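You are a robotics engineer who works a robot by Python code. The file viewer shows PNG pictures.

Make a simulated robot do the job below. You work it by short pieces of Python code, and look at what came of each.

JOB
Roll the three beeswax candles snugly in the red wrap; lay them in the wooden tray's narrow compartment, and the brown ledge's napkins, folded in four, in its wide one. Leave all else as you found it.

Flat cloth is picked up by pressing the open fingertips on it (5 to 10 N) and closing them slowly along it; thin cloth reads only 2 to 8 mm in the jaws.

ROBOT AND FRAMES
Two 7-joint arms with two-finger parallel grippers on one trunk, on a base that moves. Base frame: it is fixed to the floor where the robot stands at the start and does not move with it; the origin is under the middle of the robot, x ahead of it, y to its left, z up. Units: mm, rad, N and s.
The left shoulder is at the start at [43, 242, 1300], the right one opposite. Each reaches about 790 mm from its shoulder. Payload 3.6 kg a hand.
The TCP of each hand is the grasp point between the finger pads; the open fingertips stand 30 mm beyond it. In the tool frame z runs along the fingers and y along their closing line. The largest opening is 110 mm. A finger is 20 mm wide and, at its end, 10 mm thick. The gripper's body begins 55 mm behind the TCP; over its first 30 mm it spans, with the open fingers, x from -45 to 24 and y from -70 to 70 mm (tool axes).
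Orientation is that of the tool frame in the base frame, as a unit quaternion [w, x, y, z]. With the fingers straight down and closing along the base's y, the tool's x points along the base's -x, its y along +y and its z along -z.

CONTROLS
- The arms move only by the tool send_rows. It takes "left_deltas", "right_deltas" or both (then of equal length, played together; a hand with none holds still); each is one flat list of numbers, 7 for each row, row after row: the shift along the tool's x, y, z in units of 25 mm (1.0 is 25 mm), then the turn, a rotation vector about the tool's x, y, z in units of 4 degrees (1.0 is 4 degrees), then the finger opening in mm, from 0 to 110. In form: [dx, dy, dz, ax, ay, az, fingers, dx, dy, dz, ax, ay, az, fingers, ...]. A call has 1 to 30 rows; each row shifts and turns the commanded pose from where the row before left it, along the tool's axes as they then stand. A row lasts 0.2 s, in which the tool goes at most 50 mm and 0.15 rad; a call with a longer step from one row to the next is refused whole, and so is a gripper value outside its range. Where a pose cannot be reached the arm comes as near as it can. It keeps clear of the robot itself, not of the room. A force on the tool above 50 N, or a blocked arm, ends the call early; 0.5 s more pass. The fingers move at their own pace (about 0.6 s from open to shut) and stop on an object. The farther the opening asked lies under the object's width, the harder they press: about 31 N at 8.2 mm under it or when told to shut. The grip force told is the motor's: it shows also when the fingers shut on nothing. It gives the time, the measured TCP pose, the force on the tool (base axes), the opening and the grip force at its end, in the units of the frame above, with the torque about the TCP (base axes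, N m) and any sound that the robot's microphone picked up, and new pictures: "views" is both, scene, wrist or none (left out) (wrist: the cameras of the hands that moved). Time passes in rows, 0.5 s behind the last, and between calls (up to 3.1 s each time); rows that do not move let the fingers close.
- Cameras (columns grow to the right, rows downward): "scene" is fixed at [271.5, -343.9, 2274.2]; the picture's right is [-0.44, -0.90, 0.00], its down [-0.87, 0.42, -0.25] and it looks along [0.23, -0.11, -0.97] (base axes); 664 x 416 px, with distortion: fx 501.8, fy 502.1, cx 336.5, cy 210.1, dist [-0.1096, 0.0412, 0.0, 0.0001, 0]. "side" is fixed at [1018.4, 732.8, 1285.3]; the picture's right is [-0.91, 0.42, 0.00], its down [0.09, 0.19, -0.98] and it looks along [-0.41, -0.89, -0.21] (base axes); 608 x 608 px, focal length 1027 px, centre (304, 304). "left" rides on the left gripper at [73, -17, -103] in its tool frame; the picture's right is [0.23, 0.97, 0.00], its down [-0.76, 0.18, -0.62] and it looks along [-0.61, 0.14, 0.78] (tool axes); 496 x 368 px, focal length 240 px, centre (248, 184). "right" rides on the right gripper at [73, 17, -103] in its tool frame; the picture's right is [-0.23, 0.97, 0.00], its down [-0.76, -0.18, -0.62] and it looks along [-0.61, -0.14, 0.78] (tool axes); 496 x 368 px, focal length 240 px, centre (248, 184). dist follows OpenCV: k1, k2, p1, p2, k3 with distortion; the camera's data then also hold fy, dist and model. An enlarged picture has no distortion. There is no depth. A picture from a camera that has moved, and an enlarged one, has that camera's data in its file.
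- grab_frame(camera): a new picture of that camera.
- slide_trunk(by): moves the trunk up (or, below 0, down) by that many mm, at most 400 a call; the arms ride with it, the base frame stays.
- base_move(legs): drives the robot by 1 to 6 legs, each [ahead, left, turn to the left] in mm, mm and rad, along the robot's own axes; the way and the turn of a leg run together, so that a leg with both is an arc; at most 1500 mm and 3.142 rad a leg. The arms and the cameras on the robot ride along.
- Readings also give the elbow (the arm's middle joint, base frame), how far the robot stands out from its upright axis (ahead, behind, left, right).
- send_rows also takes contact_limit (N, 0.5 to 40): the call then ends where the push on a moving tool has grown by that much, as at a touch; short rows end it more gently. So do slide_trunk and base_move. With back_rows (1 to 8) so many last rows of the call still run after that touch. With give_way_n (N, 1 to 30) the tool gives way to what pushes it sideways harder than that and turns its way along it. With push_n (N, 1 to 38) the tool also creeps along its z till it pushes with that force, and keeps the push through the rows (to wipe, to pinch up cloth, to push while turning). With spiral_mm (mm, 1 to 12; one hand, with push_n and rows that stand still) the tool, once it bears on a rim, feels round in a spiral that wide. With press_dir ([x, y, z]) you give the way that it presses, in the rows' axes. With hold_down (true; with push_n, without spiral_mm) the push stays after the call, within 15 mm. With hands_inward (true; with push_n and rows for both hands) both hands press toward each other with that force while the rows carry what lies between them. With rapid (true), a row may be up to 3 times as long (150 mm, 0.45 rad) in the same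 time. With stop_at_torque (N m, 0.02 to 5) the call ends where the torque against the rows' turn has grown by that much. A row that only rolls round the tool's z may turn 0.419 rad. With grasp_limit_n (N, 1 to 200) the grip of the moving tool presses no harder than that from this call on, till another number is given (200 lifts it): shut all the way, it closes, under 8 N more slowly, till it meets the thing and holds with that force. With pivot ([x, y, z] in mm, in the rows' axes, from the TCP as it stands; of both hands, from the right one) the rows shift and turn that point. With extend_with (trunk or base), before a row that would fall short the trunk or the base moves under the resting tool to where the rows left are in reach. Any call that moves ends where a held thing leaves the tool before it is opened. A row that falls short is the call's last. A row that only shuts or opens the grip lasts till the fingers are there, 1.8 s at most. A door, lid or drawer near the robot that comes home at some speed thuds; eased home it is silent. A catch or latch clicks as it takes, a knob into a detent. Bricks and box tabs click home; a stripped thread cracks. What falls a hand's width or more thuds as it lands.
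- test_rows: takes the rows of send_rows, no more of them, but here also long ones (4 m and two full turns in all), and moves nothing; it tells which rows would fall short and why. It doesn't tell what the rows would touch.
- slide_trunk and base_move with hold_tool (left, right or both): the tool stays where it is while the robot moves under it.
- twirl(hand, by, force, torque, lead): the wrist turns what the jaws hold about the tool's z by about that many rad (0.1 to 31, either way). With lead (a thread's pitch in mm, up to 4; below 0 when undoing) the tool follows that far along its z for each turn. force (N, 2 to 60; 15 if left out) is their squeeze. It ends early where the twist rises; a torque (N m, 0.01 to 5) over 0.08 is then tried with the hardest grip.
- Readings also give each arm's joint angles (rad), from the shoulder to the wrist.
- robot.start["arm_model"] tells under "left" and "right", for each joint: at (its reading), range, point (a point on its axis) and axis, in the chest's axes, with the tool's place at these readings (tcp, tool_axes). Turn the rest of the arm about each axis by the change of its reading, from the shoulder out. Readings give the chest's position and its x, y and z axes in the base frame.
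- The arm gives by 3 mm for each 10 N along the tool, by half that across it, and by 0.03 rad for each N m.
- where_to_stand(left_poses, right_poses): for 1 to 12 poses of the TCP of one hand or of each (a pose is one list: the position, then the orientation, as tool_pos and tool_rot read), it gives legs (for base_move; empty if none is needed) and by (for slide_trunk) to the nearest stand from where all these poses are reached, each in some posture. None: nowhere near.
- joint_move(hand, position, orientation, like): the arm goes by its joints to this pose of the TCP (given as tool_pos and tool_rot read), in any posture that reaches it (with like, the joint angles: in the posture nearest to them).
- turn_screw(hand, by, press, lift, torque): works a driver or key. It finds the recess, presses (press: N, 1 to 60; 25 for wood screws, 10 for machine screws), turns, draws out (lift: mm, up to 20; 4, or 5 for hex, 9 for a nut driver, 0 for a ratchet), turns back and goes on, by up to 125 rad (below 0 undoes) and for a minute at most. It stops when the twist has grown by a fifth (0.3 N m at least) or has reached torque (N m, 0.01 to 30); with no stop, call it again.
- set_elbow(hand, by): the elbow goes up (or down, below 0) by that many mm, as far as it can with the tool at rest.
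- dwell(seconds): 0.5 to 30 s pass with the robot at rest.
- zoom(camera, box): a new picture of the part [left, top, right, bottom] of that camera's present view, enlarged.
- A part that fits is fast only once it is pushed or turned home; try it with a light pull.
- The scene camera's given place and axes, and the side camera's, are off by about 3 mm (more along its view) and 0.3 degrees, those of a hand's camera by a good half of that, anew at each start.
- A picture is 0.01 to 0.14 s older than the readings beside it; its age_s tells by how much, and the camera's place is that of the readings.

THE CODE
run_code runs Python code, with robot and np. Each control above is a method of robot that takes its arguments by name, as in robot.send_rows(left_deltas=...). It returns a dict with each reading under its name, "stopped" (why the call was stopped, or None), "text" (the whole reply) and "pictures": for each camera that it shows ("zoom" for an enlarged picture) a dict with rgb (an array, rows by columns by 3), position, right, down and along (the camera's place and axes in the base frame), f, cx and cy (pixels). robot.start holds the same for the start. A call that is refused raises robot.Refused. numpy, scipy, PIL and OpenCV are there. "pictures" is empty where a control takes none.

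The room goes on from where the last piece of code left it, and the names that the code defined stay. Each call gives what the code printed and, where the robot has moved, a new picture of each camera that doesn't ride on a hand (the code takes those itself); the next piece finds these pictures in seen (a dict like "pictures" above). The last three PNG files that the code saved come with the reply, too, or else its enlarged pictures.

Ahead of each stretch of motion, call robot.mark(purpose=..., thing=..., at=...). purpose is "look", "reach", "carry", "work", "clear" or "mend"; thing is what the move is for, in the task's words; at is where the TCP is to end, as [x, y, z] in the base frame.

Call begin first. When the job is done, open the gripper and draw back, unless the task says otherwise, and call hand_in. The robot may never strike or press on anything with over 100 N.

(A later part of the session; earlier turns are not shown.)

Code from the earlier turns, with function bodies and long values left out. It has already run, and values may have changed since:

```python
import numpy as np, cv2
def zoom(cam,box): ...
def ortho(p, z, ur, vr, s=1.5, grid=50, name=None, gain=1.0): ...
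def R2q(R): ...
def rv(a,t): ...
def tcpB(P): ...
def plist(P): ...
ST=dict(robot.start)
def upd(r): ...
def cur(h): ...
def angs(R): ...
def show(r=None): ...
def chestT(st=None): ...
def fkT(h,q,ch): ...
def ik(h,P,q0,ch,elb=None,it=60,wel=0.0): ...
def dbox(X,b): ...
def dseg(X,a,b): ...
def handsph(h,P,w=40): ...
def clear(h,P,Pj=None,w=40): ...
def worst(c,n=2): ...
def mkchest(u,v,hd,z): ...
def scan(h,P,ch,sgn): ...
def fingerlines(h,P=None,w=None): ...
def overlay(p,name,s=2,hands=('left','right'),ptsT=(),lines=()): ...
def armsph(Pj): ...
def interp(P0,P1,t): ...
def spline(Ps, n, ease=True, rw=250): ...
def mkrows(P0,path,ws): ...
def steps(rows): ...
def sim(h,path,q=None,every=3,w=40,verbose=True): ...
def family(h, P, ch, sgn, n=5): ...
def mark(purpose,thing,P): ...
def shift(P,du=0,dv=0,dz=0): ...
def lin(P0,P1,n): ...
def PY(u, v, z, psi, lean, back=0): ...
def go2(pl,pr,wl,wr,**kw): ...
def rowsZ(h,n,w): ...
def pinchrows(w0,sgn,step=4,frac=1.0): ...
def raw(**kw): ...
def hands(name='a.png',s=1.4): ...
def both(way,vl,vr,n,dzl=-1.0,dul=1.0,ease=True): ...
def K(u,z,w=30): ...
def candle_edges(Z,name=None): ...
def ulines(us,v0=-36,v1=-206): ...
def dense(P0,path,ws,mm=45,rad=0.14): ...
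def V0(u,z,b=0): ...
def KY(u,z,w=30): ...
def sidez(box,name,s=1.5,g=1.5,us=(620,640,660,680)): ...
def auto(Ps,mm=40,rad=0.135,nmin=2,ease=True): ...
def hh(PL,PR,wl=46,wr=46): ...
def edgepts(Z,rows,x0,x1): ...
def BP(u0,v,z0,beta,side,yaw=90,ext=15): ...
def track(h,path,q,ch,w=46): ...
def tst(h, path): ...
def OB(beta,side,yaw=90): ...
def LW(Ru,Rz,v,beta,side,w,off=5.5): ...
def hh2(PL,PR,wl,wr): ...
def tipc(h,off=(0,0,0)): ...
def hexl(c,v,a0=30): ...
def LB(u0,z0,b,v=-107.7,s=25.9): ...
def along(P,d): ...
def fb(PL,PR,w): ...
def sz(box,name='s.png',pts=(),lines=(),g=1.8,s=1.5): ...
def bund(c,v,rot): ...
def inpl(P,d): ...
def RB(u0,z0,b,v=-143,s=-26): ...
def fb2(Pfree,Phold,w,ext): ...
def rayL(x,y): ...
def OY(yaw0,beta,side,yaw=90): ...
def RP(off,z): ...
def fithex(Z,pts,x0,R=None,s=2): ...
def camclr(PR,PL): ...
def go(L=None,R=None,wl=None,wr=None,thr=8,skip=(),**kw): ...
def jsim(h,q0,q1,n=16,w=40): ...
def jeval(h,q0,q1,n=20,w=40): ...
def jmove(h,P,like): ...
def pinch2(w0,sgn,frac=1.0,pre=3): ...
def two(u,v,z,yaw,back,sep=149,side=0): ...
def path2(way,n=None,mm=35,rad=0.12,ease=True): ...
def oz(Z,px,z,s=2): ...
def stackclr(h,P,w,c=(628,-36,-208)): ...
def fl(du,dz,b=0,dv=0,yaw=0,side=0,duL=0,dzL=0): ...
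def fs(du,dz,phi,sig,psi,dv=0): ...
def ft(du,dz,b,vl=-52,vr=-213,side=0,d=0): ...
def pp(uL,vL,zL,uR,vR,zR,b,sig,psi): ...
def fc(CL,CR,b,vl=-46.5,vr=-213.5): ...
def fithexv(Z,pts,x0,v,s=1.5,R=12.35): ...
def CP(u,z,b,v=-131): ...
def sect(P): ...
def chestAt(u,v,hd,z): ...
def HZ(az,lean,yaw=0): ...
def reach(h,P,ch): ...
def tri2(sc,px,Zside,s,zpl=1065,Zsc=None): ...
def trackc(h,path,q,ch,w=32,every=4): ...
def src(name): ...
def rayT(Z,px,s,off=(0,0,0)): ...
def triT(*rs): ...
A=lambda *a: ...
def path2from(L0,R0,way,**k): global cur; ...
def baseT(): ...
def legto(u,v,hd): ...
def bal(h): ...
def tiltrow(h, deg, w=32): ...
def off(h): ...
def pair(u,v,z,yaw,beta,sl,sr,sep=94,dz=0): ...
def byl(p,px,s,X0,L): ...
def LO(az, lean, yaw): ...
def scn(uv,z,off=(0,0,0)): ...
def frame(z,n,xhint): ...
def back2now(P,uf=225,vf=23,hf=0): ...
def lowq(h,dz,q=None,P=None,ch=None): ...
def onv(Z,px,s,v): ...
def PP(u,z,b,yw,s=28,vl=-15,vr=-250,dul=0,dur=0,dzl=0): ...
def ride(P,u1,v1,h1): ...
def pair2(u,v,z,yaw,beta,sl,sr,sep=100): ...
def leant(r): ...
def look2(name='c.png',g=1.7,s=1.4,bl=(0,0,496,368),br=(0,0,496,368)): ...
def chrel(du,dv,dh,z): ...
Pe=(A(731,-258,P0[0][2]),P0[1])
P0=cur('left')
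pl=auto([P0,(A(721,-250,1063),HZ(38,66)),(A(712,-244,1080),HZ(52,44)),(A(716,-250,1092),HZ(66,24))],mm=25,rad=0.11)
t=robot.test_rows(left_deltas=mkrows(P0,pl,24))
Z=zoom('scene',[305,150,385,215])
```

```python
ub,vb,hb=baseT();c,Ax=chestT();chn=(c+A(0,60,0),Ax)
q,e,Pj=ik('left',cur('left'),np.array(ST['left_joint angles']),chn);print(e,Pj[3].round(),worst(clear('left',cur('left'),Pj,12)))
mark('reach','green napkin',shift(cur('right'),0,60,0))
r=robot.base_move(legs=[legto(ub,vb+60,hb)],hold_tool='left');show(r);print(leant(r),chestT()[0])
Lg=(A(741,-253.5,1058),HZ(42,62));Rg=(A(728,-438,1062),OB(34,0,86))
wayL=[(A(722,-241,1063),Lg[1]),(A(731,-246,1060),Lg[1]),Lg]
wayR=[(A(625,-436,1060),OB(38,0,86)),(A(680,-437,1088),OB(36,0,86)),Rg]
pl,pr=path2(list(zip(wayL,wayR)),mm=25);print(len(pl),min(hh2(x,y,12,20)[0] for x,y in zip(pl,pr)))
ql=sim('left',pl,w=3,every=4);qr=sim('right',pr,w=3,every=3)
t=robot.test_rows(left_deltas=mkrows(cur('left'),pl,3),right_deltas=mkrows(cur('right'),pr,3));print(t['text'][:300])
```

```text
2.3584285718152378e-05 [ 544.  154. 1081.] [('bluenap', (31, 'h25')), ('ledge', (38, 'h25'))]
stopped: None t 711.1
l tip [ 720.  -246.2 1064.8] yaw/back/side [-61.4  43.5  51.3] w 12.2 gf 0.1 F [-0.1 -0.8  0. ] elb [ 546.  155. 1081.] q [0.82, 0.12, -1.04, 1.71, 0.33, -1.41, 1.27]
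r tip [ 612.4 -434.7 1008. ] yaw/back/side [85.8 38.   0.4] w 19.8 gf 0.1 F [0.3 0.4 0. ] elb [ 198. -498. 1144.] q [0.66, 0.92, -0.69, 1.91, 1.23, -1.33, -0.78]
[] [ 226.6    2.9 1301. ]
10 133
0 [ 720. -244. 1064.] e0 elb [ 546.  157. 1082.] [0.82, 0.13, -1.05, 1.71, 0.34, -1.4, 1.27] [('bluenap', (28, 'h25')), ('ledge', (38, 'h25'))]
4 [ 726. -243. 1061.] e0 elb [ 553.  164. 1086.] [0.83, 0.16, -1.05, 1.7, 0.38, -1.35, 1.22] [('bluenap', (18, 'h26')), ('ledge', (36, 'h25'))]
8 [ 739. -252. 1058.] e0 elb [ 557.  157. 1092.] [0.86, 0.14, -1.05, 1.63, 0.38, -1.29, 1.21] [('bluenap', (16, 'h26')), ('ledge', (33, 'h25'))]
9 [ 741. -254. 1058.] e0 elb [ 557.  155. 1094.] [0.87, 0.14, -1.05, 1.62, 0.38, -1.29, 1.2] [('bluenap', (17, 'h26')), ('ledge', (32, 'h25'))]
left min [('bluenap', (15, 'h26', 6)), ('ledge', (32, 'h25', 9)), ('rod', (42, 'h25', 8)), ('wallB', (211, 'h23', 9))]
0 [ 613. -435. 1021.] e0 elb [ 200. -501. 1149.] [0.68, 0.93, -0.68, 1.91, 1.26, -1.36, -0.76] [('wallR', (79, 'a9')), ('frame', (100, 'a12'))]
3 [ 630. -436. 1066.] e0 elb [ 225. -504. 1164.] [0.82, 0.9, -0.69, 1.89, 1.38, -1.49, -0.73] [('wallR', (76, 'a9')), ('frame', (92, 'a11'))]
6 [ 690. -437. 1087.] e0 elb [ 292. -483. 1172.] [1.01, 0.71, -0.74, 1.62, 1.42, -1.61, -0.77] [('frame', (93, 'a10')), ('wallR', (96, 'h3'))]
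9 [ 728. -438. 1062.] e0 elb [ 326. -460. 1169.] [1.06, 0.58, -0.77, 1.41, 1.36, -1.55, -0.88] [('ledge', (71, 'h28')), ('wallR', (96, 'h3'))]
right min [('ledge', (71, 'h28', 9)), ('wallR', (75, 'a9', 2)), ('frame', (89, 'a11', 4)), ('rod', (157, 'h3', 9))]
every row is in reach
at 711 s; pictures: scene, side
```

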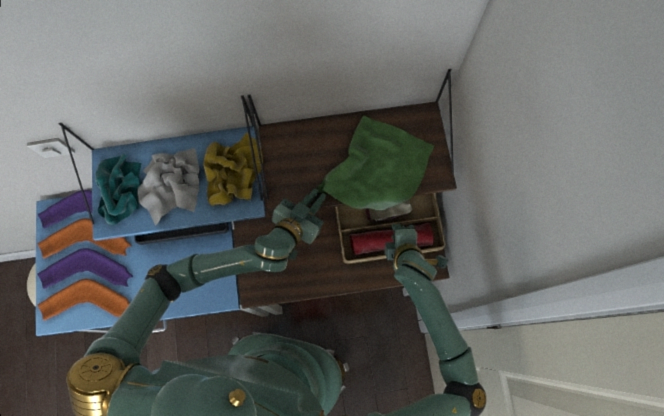

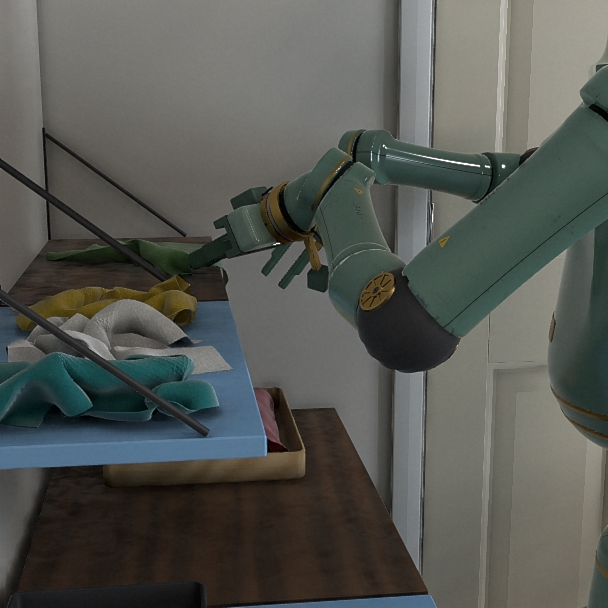

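```python
def downdir(h): return [float(x) for x in cur(h)[1].T@A(0,0,-1)]
mark('reach','green napkin',Rg)
r=go(L=pl,R=pr,wl=3,wr=3,thr=12)
if r is not None:
    mark('work','green napkin',Rg)
    r=raw(left_deltas=[0.,0,0,0,0,0,3.]*4,push_n=6,press_dir=downdir('left'),hold_down=True)
    r=raw(right_deltas=[0.,0,0,0,0,0,3.]*3,push_n=4,press_dir=downdir('right'))
Z=zoom('scene',[300,100,470,215]);ortho(Z,1050,(640,940),(-620,-220),s=2.8,grid=50,name='a.png',gain=2.0)
Zs=sz([130,220,230,295],'b.png',g=2.2,s=1.2)
```

```text
stopped: None t 713.6
l tip [ 741.  -252.9 1057.5] yaw/back/side [-62.2  41.1  51.6] w 2.8 gf 0.0 F [-0.4 -0.8  0. ] elb [ 555.  155. 1092.] q [0.86, 0.14, -1.04, 1.62, 0.37, -1.29, 1.2]
r tip [ 728.4 -437.8 1062.4] yaw/back/side [86.  33.9  0. ] w 3.5 gf 0.0 F [0.  0.2 0.3] elb [ 327. -461. 1172.] q [1.07, 0.59, -0.78, 1.41, 1.37, -1.54, -0.88]
["left joints allow a turn about the tool's z of: [5.585, -1.396]", "right joints allow a turn about the tool's z of: [4.712, -2.094]", 'stops so far: 2']
left err [-0.   0.6 -0.5] [('bluenap', (16, 'h26')), ('ledge', (31, 'h25')), ('rod', (41, 'h25'))]
right err [0.4 0.2 0.4] [('ledge', (67, 'h28')), ('wallR', (96, 'h3')), ('frame', (108, 'a9'))]
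stopped: None t 714.5
l tip [ 741.3 -253.3 1053.5] yaw/back/side [-62.6  41.3  52. ] w 2.8 gf 0.1 F [-0.8  0.4  6.5] elb [ 554.  156. 1090.] q [0.85, 0.14, -1.05, 1.61, 0.35, -1.26, 1.2]
r tip [ 727.6 -437.7 1062.8] yaw/back/side [86.1 33.9 -0.1] w 3.5 gf 0.1 F [0.1 0.4 0.4] elb [ 326. -461. 1172.] q [1.07, 0.59, -0.78, 1.41, 1.37, -1.54, -0.88]
['stops so far: 2']
stopped: None t 715.4
l tip [ 741.2 -253.3 1053.5] yaw/back/side [-62.6  41.4  52.1] w 2.8 gf 0.1 F [-0.4  0.1  6.5] elb [ 554.  156. 1090.] q [0.85, 0.14, -1.05, 1.61, 0.34, -1.26, 1.2]
r tip [ 727.7 -437.6 1058.8] yaw/back/side [86.1 33.9 -0.1] w 3.5 gf 0.1 F [-0.3  0.1  2.5] elb [ 326. -461. 1170.] q [1.06, 0.59, -0.78, 1.4, 1.36, -1.53, -0.88]
['stops so far: 2']
at 715 s; pictures: scene, side, a.png, b.png
```

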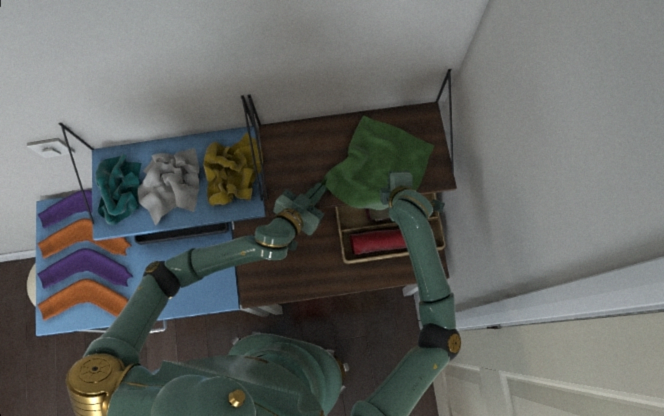

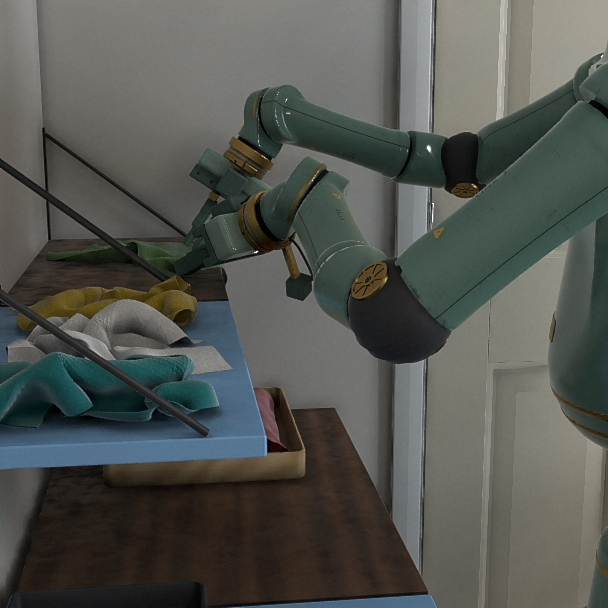

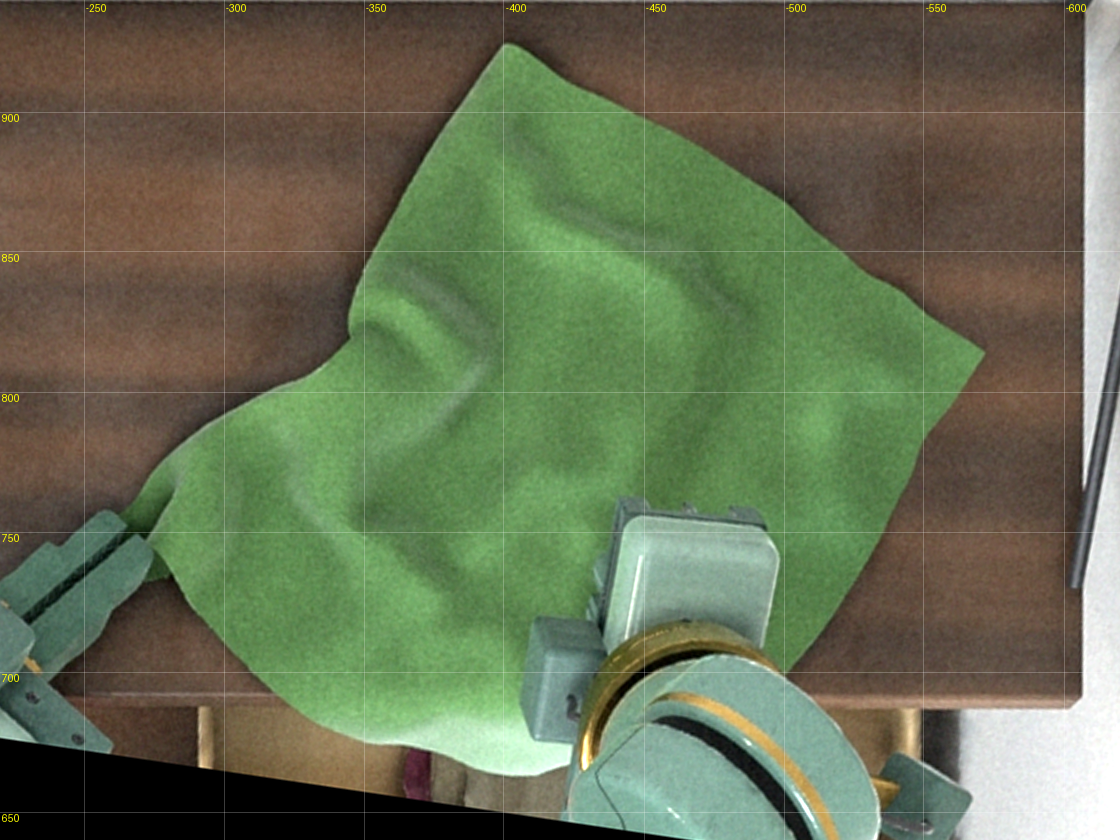

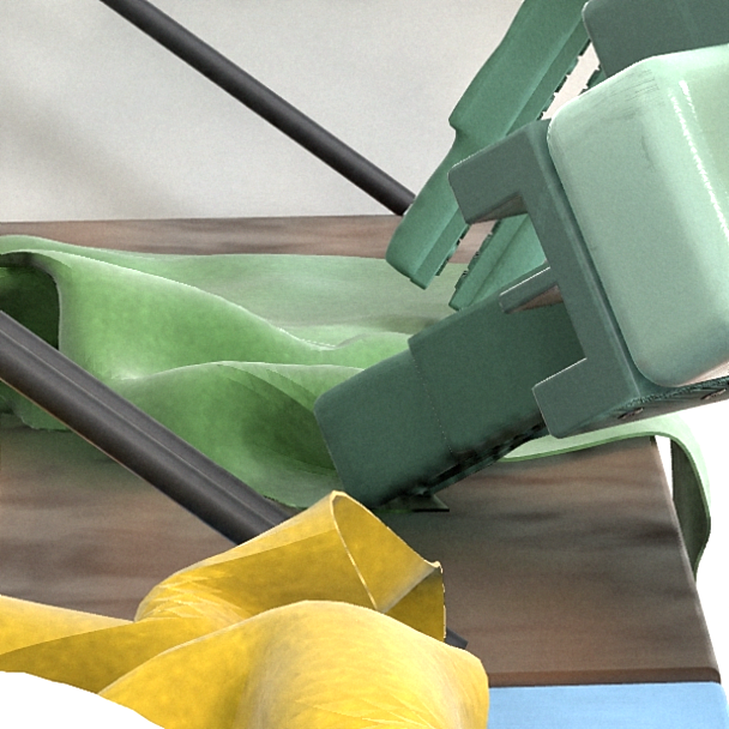

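```python
P0=cur('right');Pe=(P0[0]+A(54,-27,0),rv([0,0,1],np.radians(18))@P0[1])
pr=auto([P0,Pe],mm=8);print(len(pr));sim('right',pr,w=3,every=9)
mark('work','green napkin',Pe)
r=raw(right_deltas=mkrows(P0,pr,3),push_n=4.5,press_dir=downdir('right'))
Z=zoom('scene',[300,100,470,215]);ortho(Z,1050,(640,940),(-620,-220),s=2.8,grid=50,name='a.png',gain=2.0)
Zs=sz([130,210,250,300],'b.png',g=2.2,s=1.2)
hands('c.png')
```

```text
11
0 [ 731. -439. 1059.] e0 elb [ 328. -459. 1171.] [1.07, 0.58, -0.78, 1.37, 1.37, -1.53, -0.92] [('ledge', (68, 'h28')), ('wallR', (93, 'h3'))]
9 [ 779. -463. 1059.] e0 elb [ 384. -426. 1207.] [1.24, 0.4, -0.72, 0.81, 1.53, -1.46, -1.58] [('wallR', (45, 'h3')), ('ledge', (49, 'h25'))]
10 [ 782. -465. 1059.] e0 elb [ 389. -422. 1212.] [1.26, 0.38, -0.72, 0.76, 1.54, -1.46, -1.63] [('wallR', (42, 'h3')), ('ledge', (48, 'h25'))]
right min [('wallR', (42, 'h3', 10)), ('ledge', (48, 'h25', 10)), ('rod', (85, 'h3', 10)), ('frame', (110, 'a9', 0))]
stopped: None t 718.0
l tip [ 741.2 -253.2 1053.5] yaw/back/side [-62.8  41.4  52.3] w 2.8 gf 0.1 F [ 0.1 -0.8  6.3] elb [ 554.  156. 1090.] q [0.85, 0.14, -1.05, 1.61, 0.34, -1.26, 1.2]
r tip [ 782.1 -464.6 1059.9] yaw/back/side [107.1  32.1 -11.9] w 3.2 gf 0.0 F [-0.6  1.6  4.8] elb [ 389. -422. 1212.] q [1.26, 0.38, -0.72, 0.76, 1.54, -1.46, -1.62]
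['stops so far: 2']
at 718 s; pictures: scene, side, a.png, b.png, c.png
```

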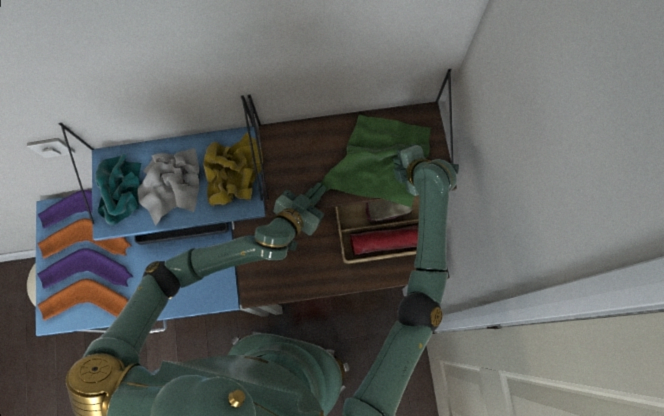

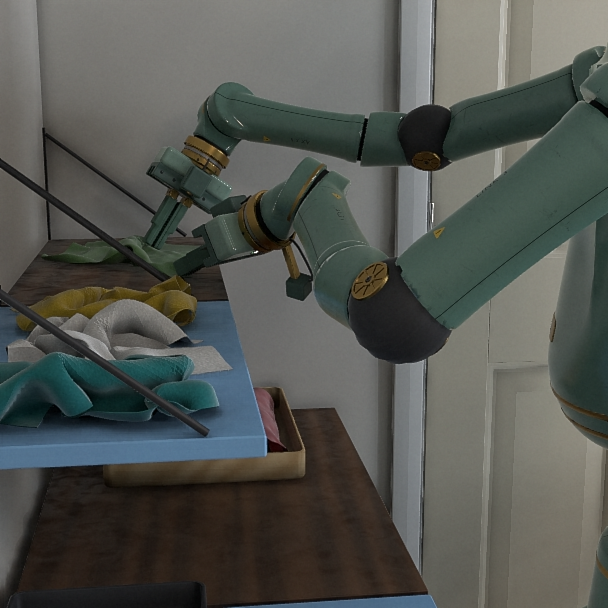

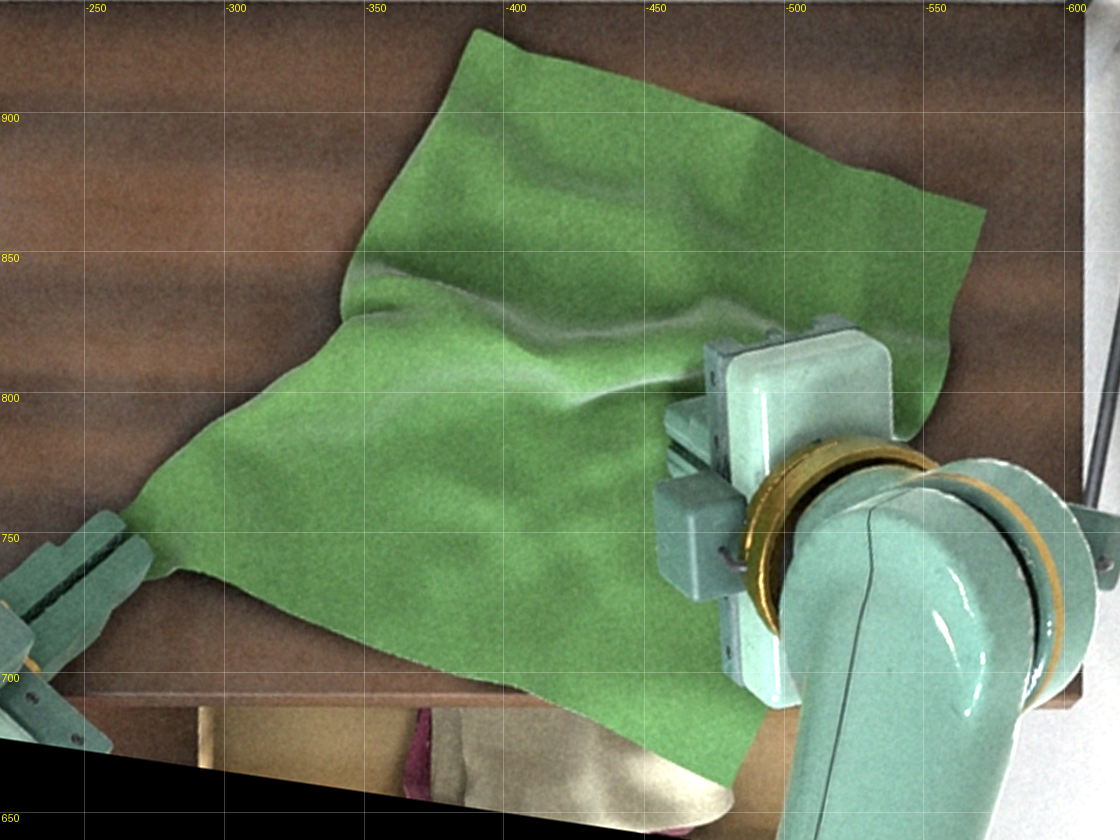

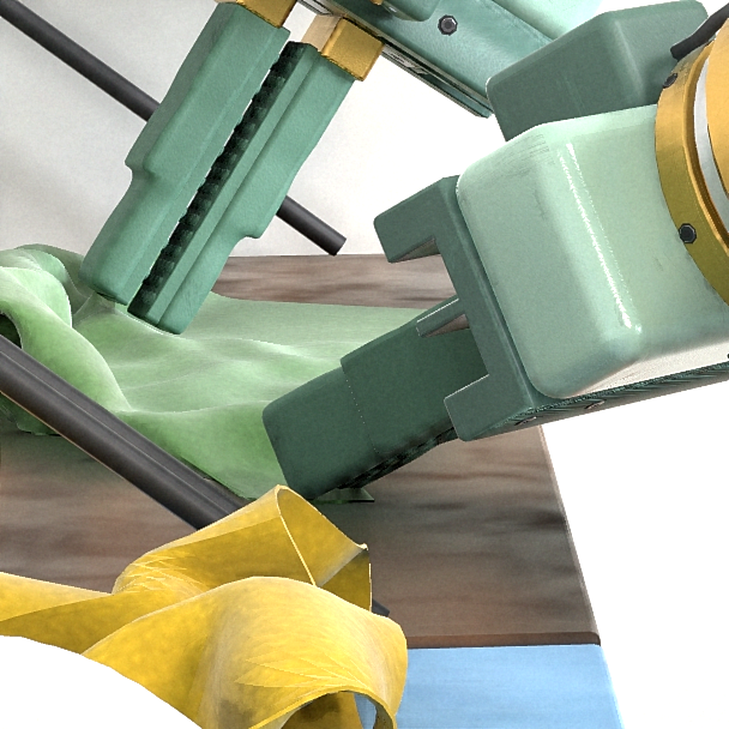

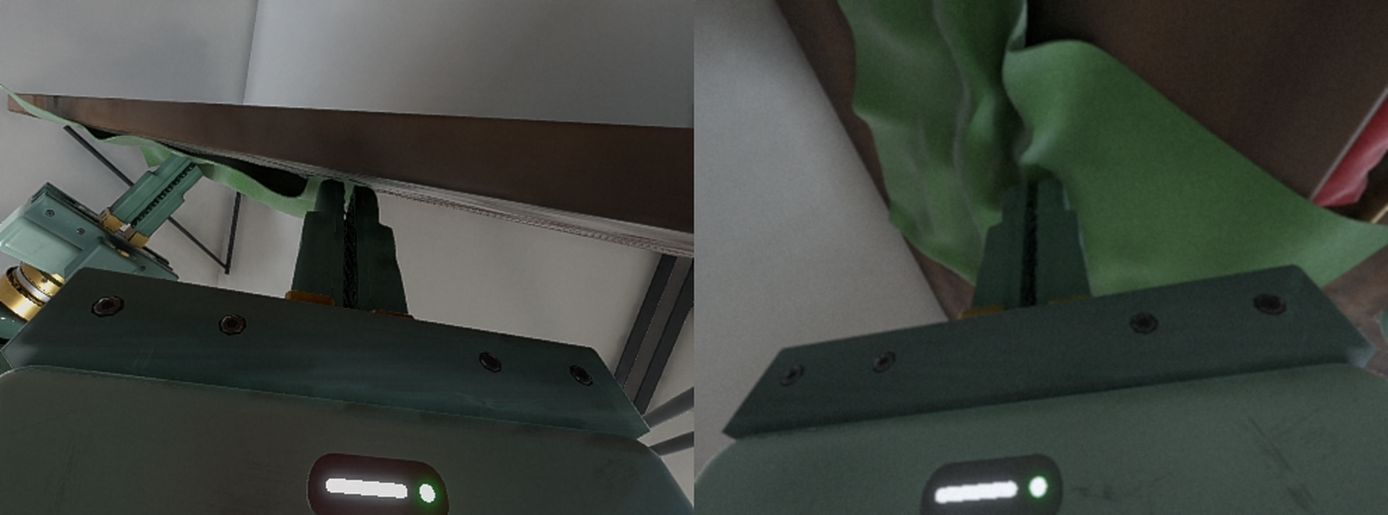

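```python
P0=cur('right');Pe=(P0[0]+A(5,-13,0),P0[1])
pr=auto([P0,Pe],mm=5)
r=raw(right_deltas=mkrows(P0,pr,3),push_n=4.5,press_dir=downdir('right'))
Z=zoom('scene',[300,100,470,215]);ortho(Z,1050,(640,940),(-620,-220),s=2.8,grid=50,name='a.png',gain=2.0)
look2('c.png',g=1.9,bl=(0,30,300,220),br=(196,30,496,230))
```

```text
stopped: None t 719.5
l tip [ 741.2 -253.3 1053.5] yaw/back/side [-62.7  41.5  52.2] w 2.8 gf 0.0 F [ 0.1 -0.7  6.2] elb [ 554.  156. 1090.] q [0.85, 0.14, -1.05, 1.61, 0.34, -1.26, 1.2]
r tip [ 787.1 -477.3 1060.4] yaw/back/side [107.1  32.1 -11.8] w 3.2 gf 0.1 F [-0.6  1.5  4.6] elb [ 400. -414. 1225.] q [1.31, 0.34, -0.7, 0.62, 1.54, -1.44, -1.72]
['stops so far: 2']
at 719 s; pictures: scene, side, a.png, c.png
```

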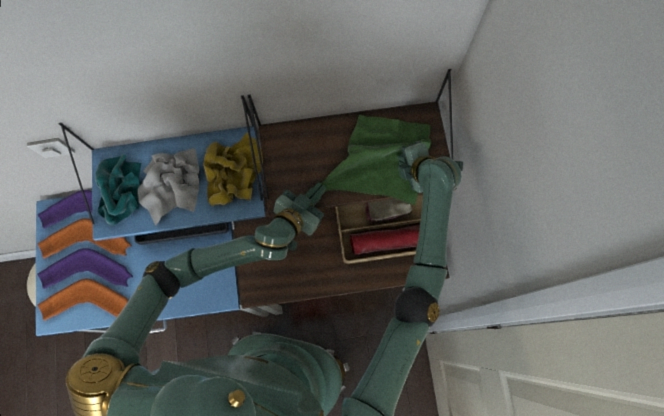

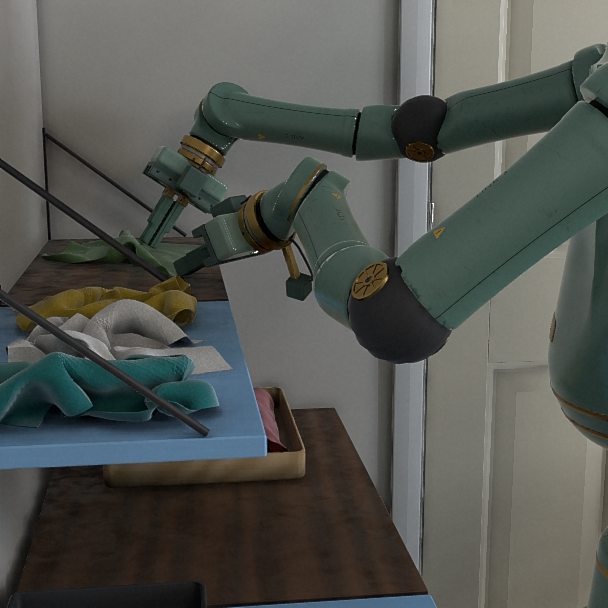

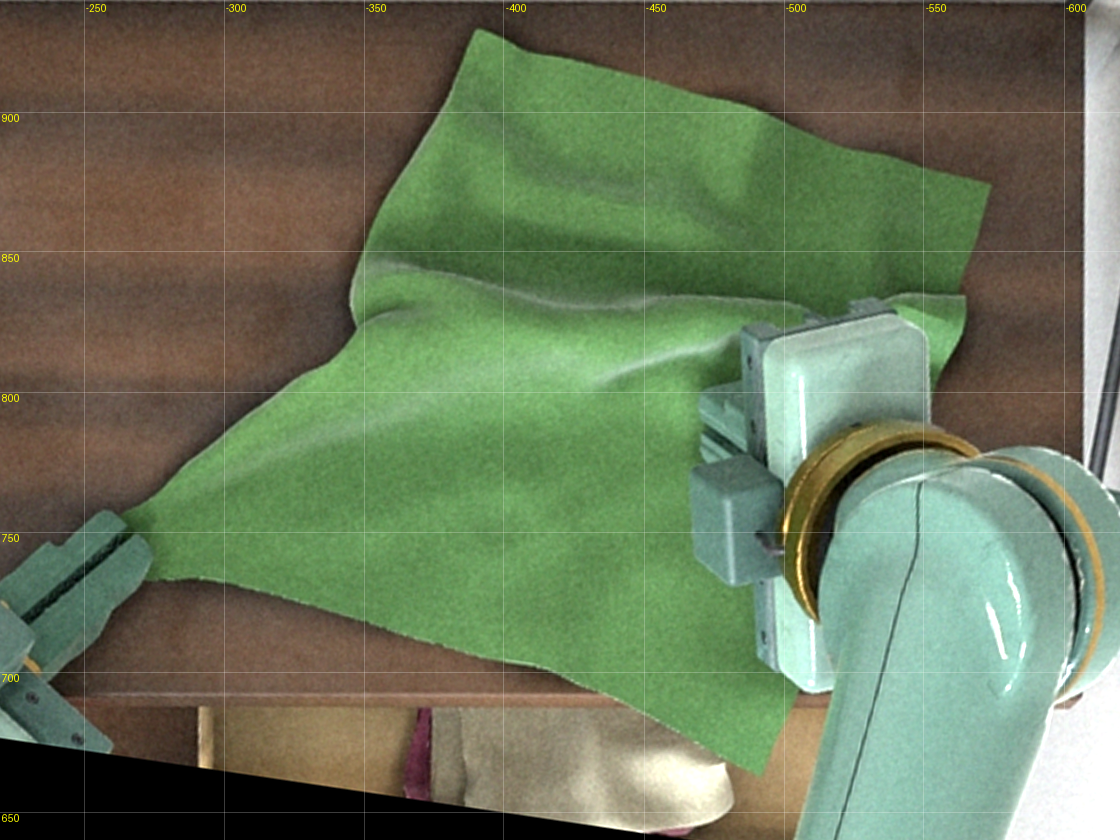

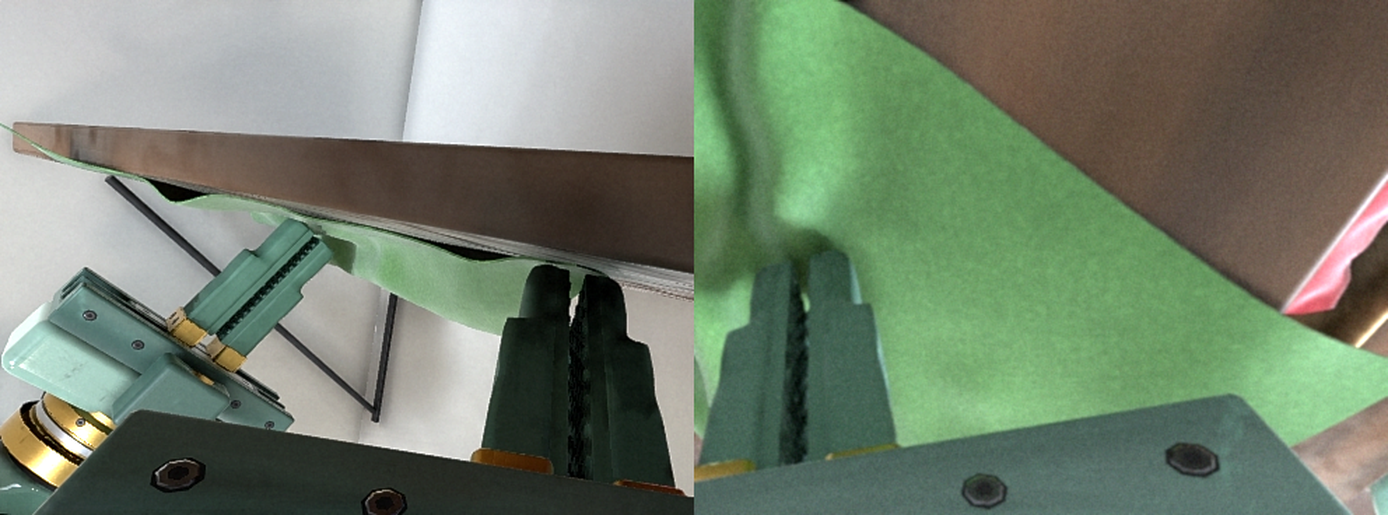

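```python
P0=cur('right')
RG=(A(675.5,-487,1043),OB(80,0,90));RP=along(RG,-32)
pr=auto([P0,(A(774,-470,1084),OY(13,36,0,88)),(A(710,-474,1092),OY(4,50,0,90)),(A(655,-484,1072),OB(70,0,90)),RP],mm=30,rad=0.11);print(len(pr),min(hh2(cur('left'),y,3,26)[0] for y in pr))
qr=sim('right',pr+lin(RP,RG,3),w=26,every=3)
t=robot.test_rows(right_deltas=mkrows(P0,pr,26));print(t['text'][:300])
```

```text
11 177
0 [ 782. -473. 1074.] e0 elb [ 386. -426. 1215.] [1.27, 0.4, -0.71, 0.79, 1.53, -1.47, -1.59] [('wallR', (36, 'h3')), ('ledge', (62, 'h25'))]
3 [ 730. -472. 1091.] e0 elb [ 296. -477. 1167.] [0.99, 0.68, -0.66, 1.41, 1.41, -1.31, -1.28] [('wallR', (47, 'h3')), ('ledge', (85, 'h28'))]
6 [ 670. -481. 1082.] e0 elb [ 190. -491. 1132.] [0.57, 0.89, -0.48, 1.78, 1.12, -0.83, -1.23] [('wallR', (48, 'h3')), ('frame', (85, 'a13'))]
9 [ 646. -486. 1057.] e0 elb [ 143. -472. 1103.] [0.29, 0.87, -0.36, 1.78, 0.89, -0.35, -1.39] [('wallR', (46, 'h3')), ('frame', (86, 'h0'))]
12 [ 665. -487. 1045.] e0 elb [ 160. -467. 1097.] [0.35, 0.83, -0.45, 1.67, 0.88, -0.22, -1.47] [('wallR', (45, 'h3')), ('frame', (91, 'h0'))]
13 [ 676. -487. 1043.] e0 elb [ 170. -467. 1097.] [0.39, 0.82, -0.48, 1.64, 0.88, -0.21, -1.48] [('wallR', (45, 'h3')), ('ledge', (90, 'h27'))]
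right min [('wallR', (36, 'h3', 0)), ('ledge', (62, 'h25', 0)), ('frame', (83, 'a12', 5)), ('rod', (97, 'h3', 0))]
every row is in reach
at 719 s; pictures: scene, side
```

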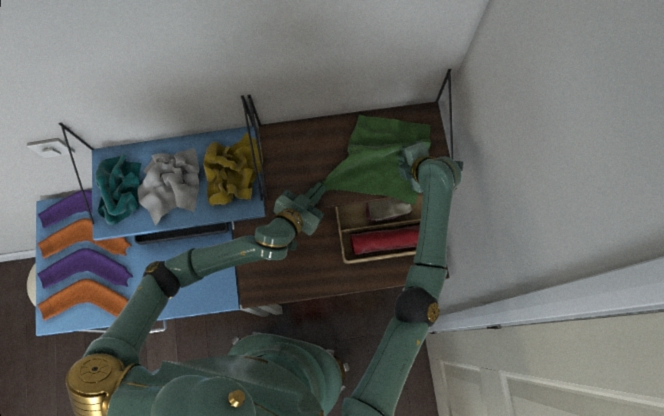

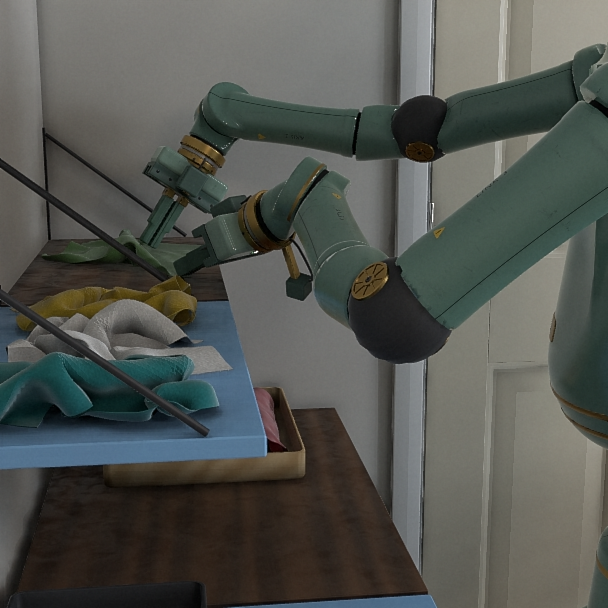

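```python
RG=(A(675.5,-487,1043),OB(70,0,90));RP=along(RG,-32)
pr=auto([P0,(A(774,-470,1084),OY(13,36,0,88)),(A(710,-474,1094),OY(4,48,0,90)),(A(655,-484,1076),OB(64,0,90)),RP],mm=30,rad=0.11)
t=robot.test_rows(right_deltas=mkrows(P0,pr,26));print(t['text'][:300])
mark('reach','green napkin, near-right corner',RG)
r=go(R=pr,wr=[3,3]+[26]*(len(pr)-2),thr=20)
Z=zoom('scene',[380,160,450,220]);ortho(Z,1043,(620,740),(-550,-420),s=7,grid=10,name='a.png',gain=2.0)
ZR=zoom('right',[150,70,350,220]);ZR['rgb']=np.clip(ZR['rgb']*1.8,0,255).astype(np.uint8);overlay(ZR,'c.png',2,hands=())
Zs=sz([180,215,270,285],'b.png',g=2.0,s=1.2)
```

```text
every row is in reach
stopped: None t 722.0
l tip [ 741.3 -253.3 1053.5] yaw/back/side [-62.6  41.4  52.1] w 2.8 gf 0.2 F [-0.3  0.   6.4] elb [ 554.  156. 1090.] q [0.85, 0.14, -1.05, 1.61, 0.34, -1.26, 1.2]
r tip [ 644.9 -488.1 1051.8] yaw/back/side [91.  69.7 -0.7] w 25.5 gf 0.0 F [0.2 0.9 0.5] elb [ 150. -481. 1114.] q [0.35, 0.91, -0.39, 1.8, 0.97, -0.54, -1.32]
["right joints allow a turn about the tool's z of: [5.061, -4.189]", 'stops so far: 2']
right err [-0.5 -1.1 -2.2] [('wallR', (43, 'h3')), ('frame', (86, 'h0')), ('ledge', (120, 'h27'))]
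at 722 s; pictures: scene, side, a.png, c.png, b.png
```

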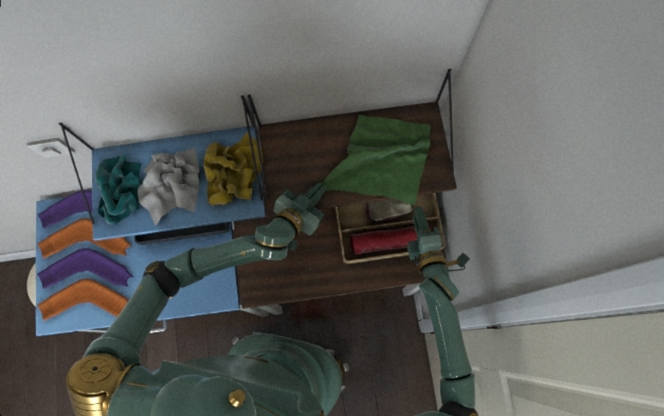

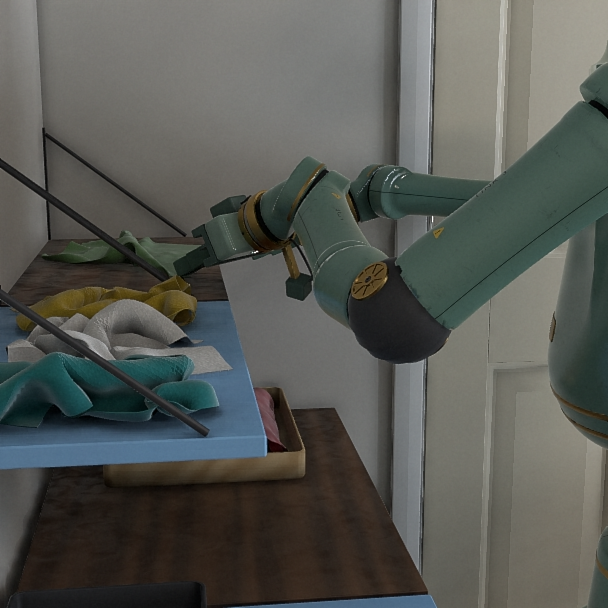

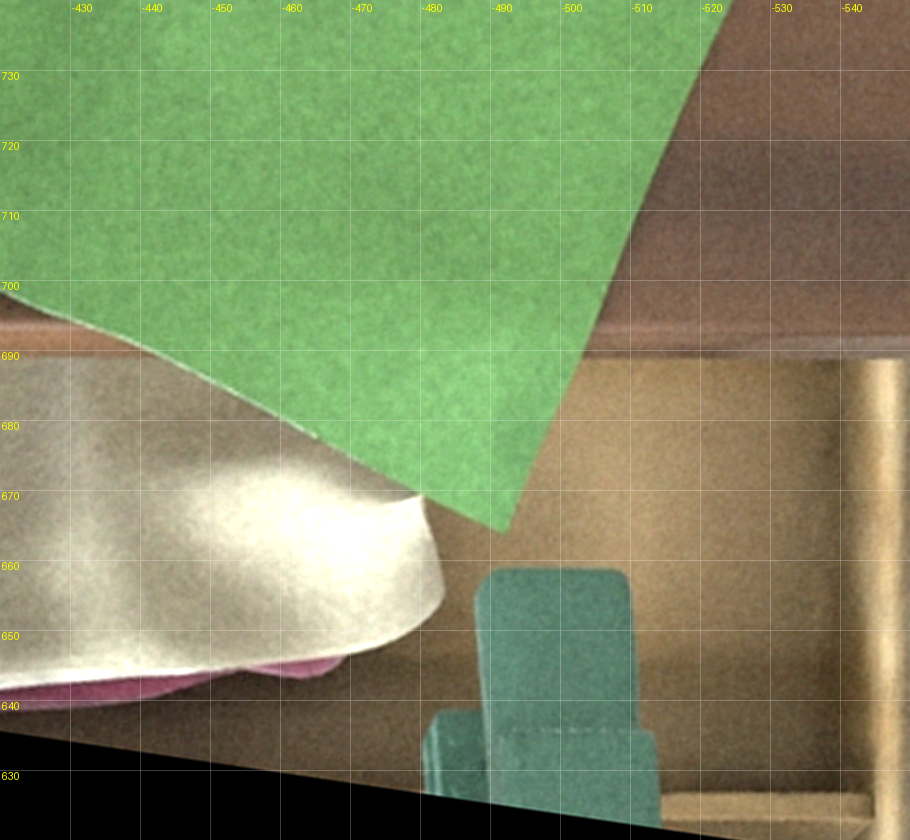

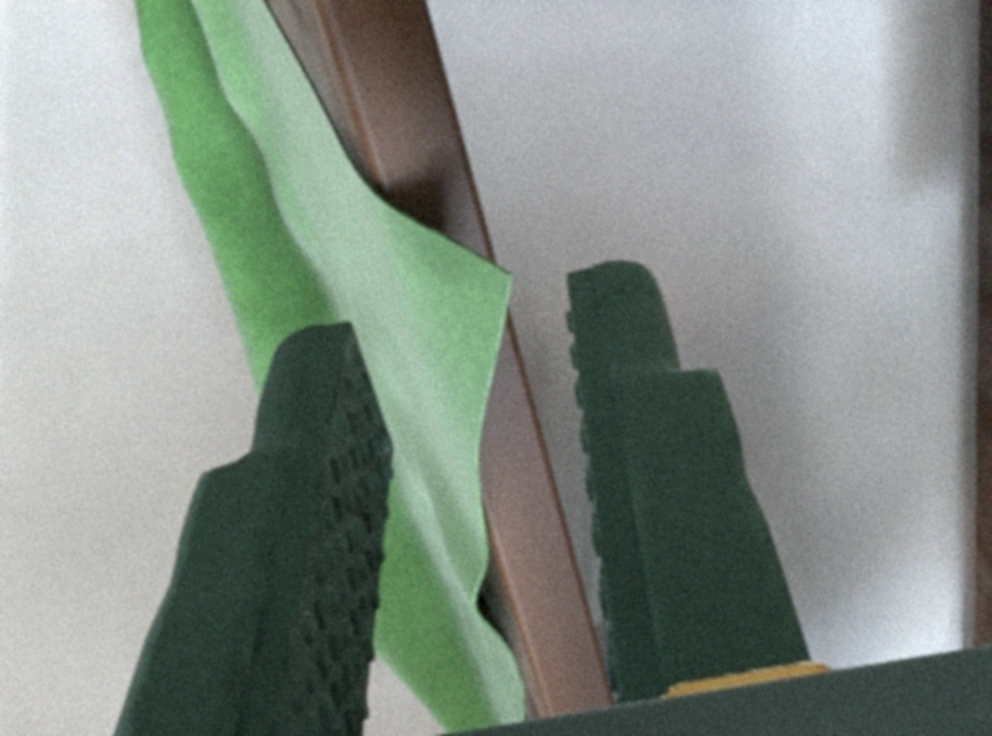

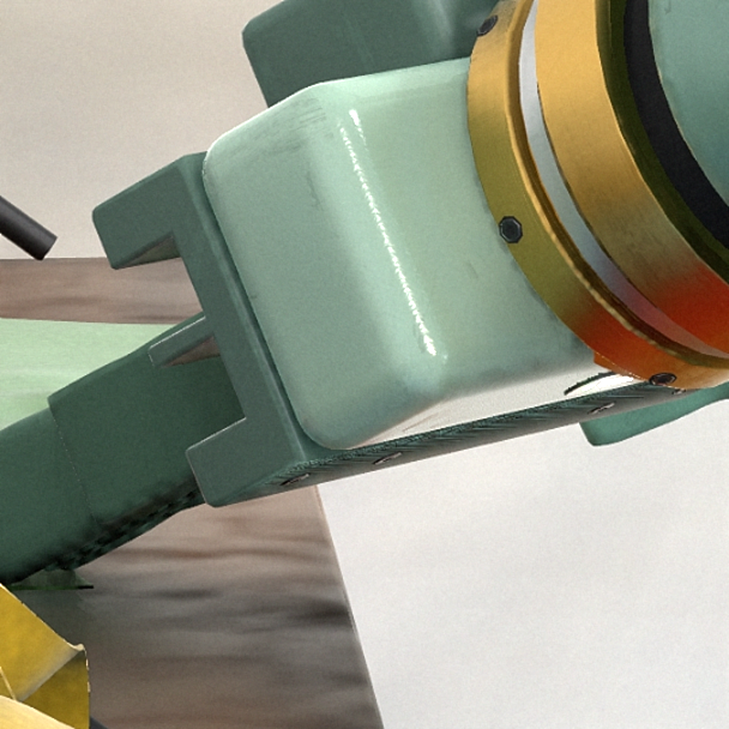

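```python
X,er=triT(rayT(ZR,(511,273),2),scn((664,-492.3),1043,(0,4.7,0)));print(X,er)
if max(er)<4 and 1025<X[2]<1050:
    RG=(A(min(X[0]+13.5,680),X[1]+3.5,X[2]+3),OB(70,0,90));print(RG[0])
    pr=auto([cur('right'),(A(X[0]-4,X[1]+2,X[2]+3.5),RG[1]),RG],mm=11)
    r=go(R=pr,wr=26,thr=20)
    ZR=zoom('right',[150,70,350,220]);ZR['rgb']=np.clip(ZR['rgb']*1.8,0,255).astype(np.uint8);overlay(ZR,'c.png',2,hands=())
    Z=zoom('scene',[380,160,450,220]);ortho(Z,1043,(620,740),(-550,-420),s=7,grid=10,name='a.png',gain=2.0)
```

```text
[ 665.2 -488.8 1039.6] [0.6, 0.6]
[ 678.7 -485.3 1042.6]
stopped: None t 723.0
l tip [ 741.3 -253.3 1053.5] yaw/back/side [-62.6  41.4  52.1] w 2.8 gf 0.0 F [-0.9  0.2  6.7] elb [ 554.  156. 1090.] q [0.85, 0.14, -1.05, 1.61, 0.34, -1.26, 1.2]
r tip [ 679.6 -484.7 1043.5] yaw/back/side [89.3 70.3  0.5] w 25.5 gf 0.0 F [0.3 0.6 0.3] elb [ 184. -470. 1102.] q [0.45, 0.81, -0.46, 1.68, 0.95, -0.53, -1.36]
["right joints allow a turn about the tool's z of: [5.236, -4.189]", 'stops so far: 2']
right err [0.9 0.6 0.9] [('wallR', (48, 'h3')), ('ledge', (86, 'h27')), ('frame', (95, 'a15'))]
at 723 s; pictures: scene, side, c.png, a.png
```

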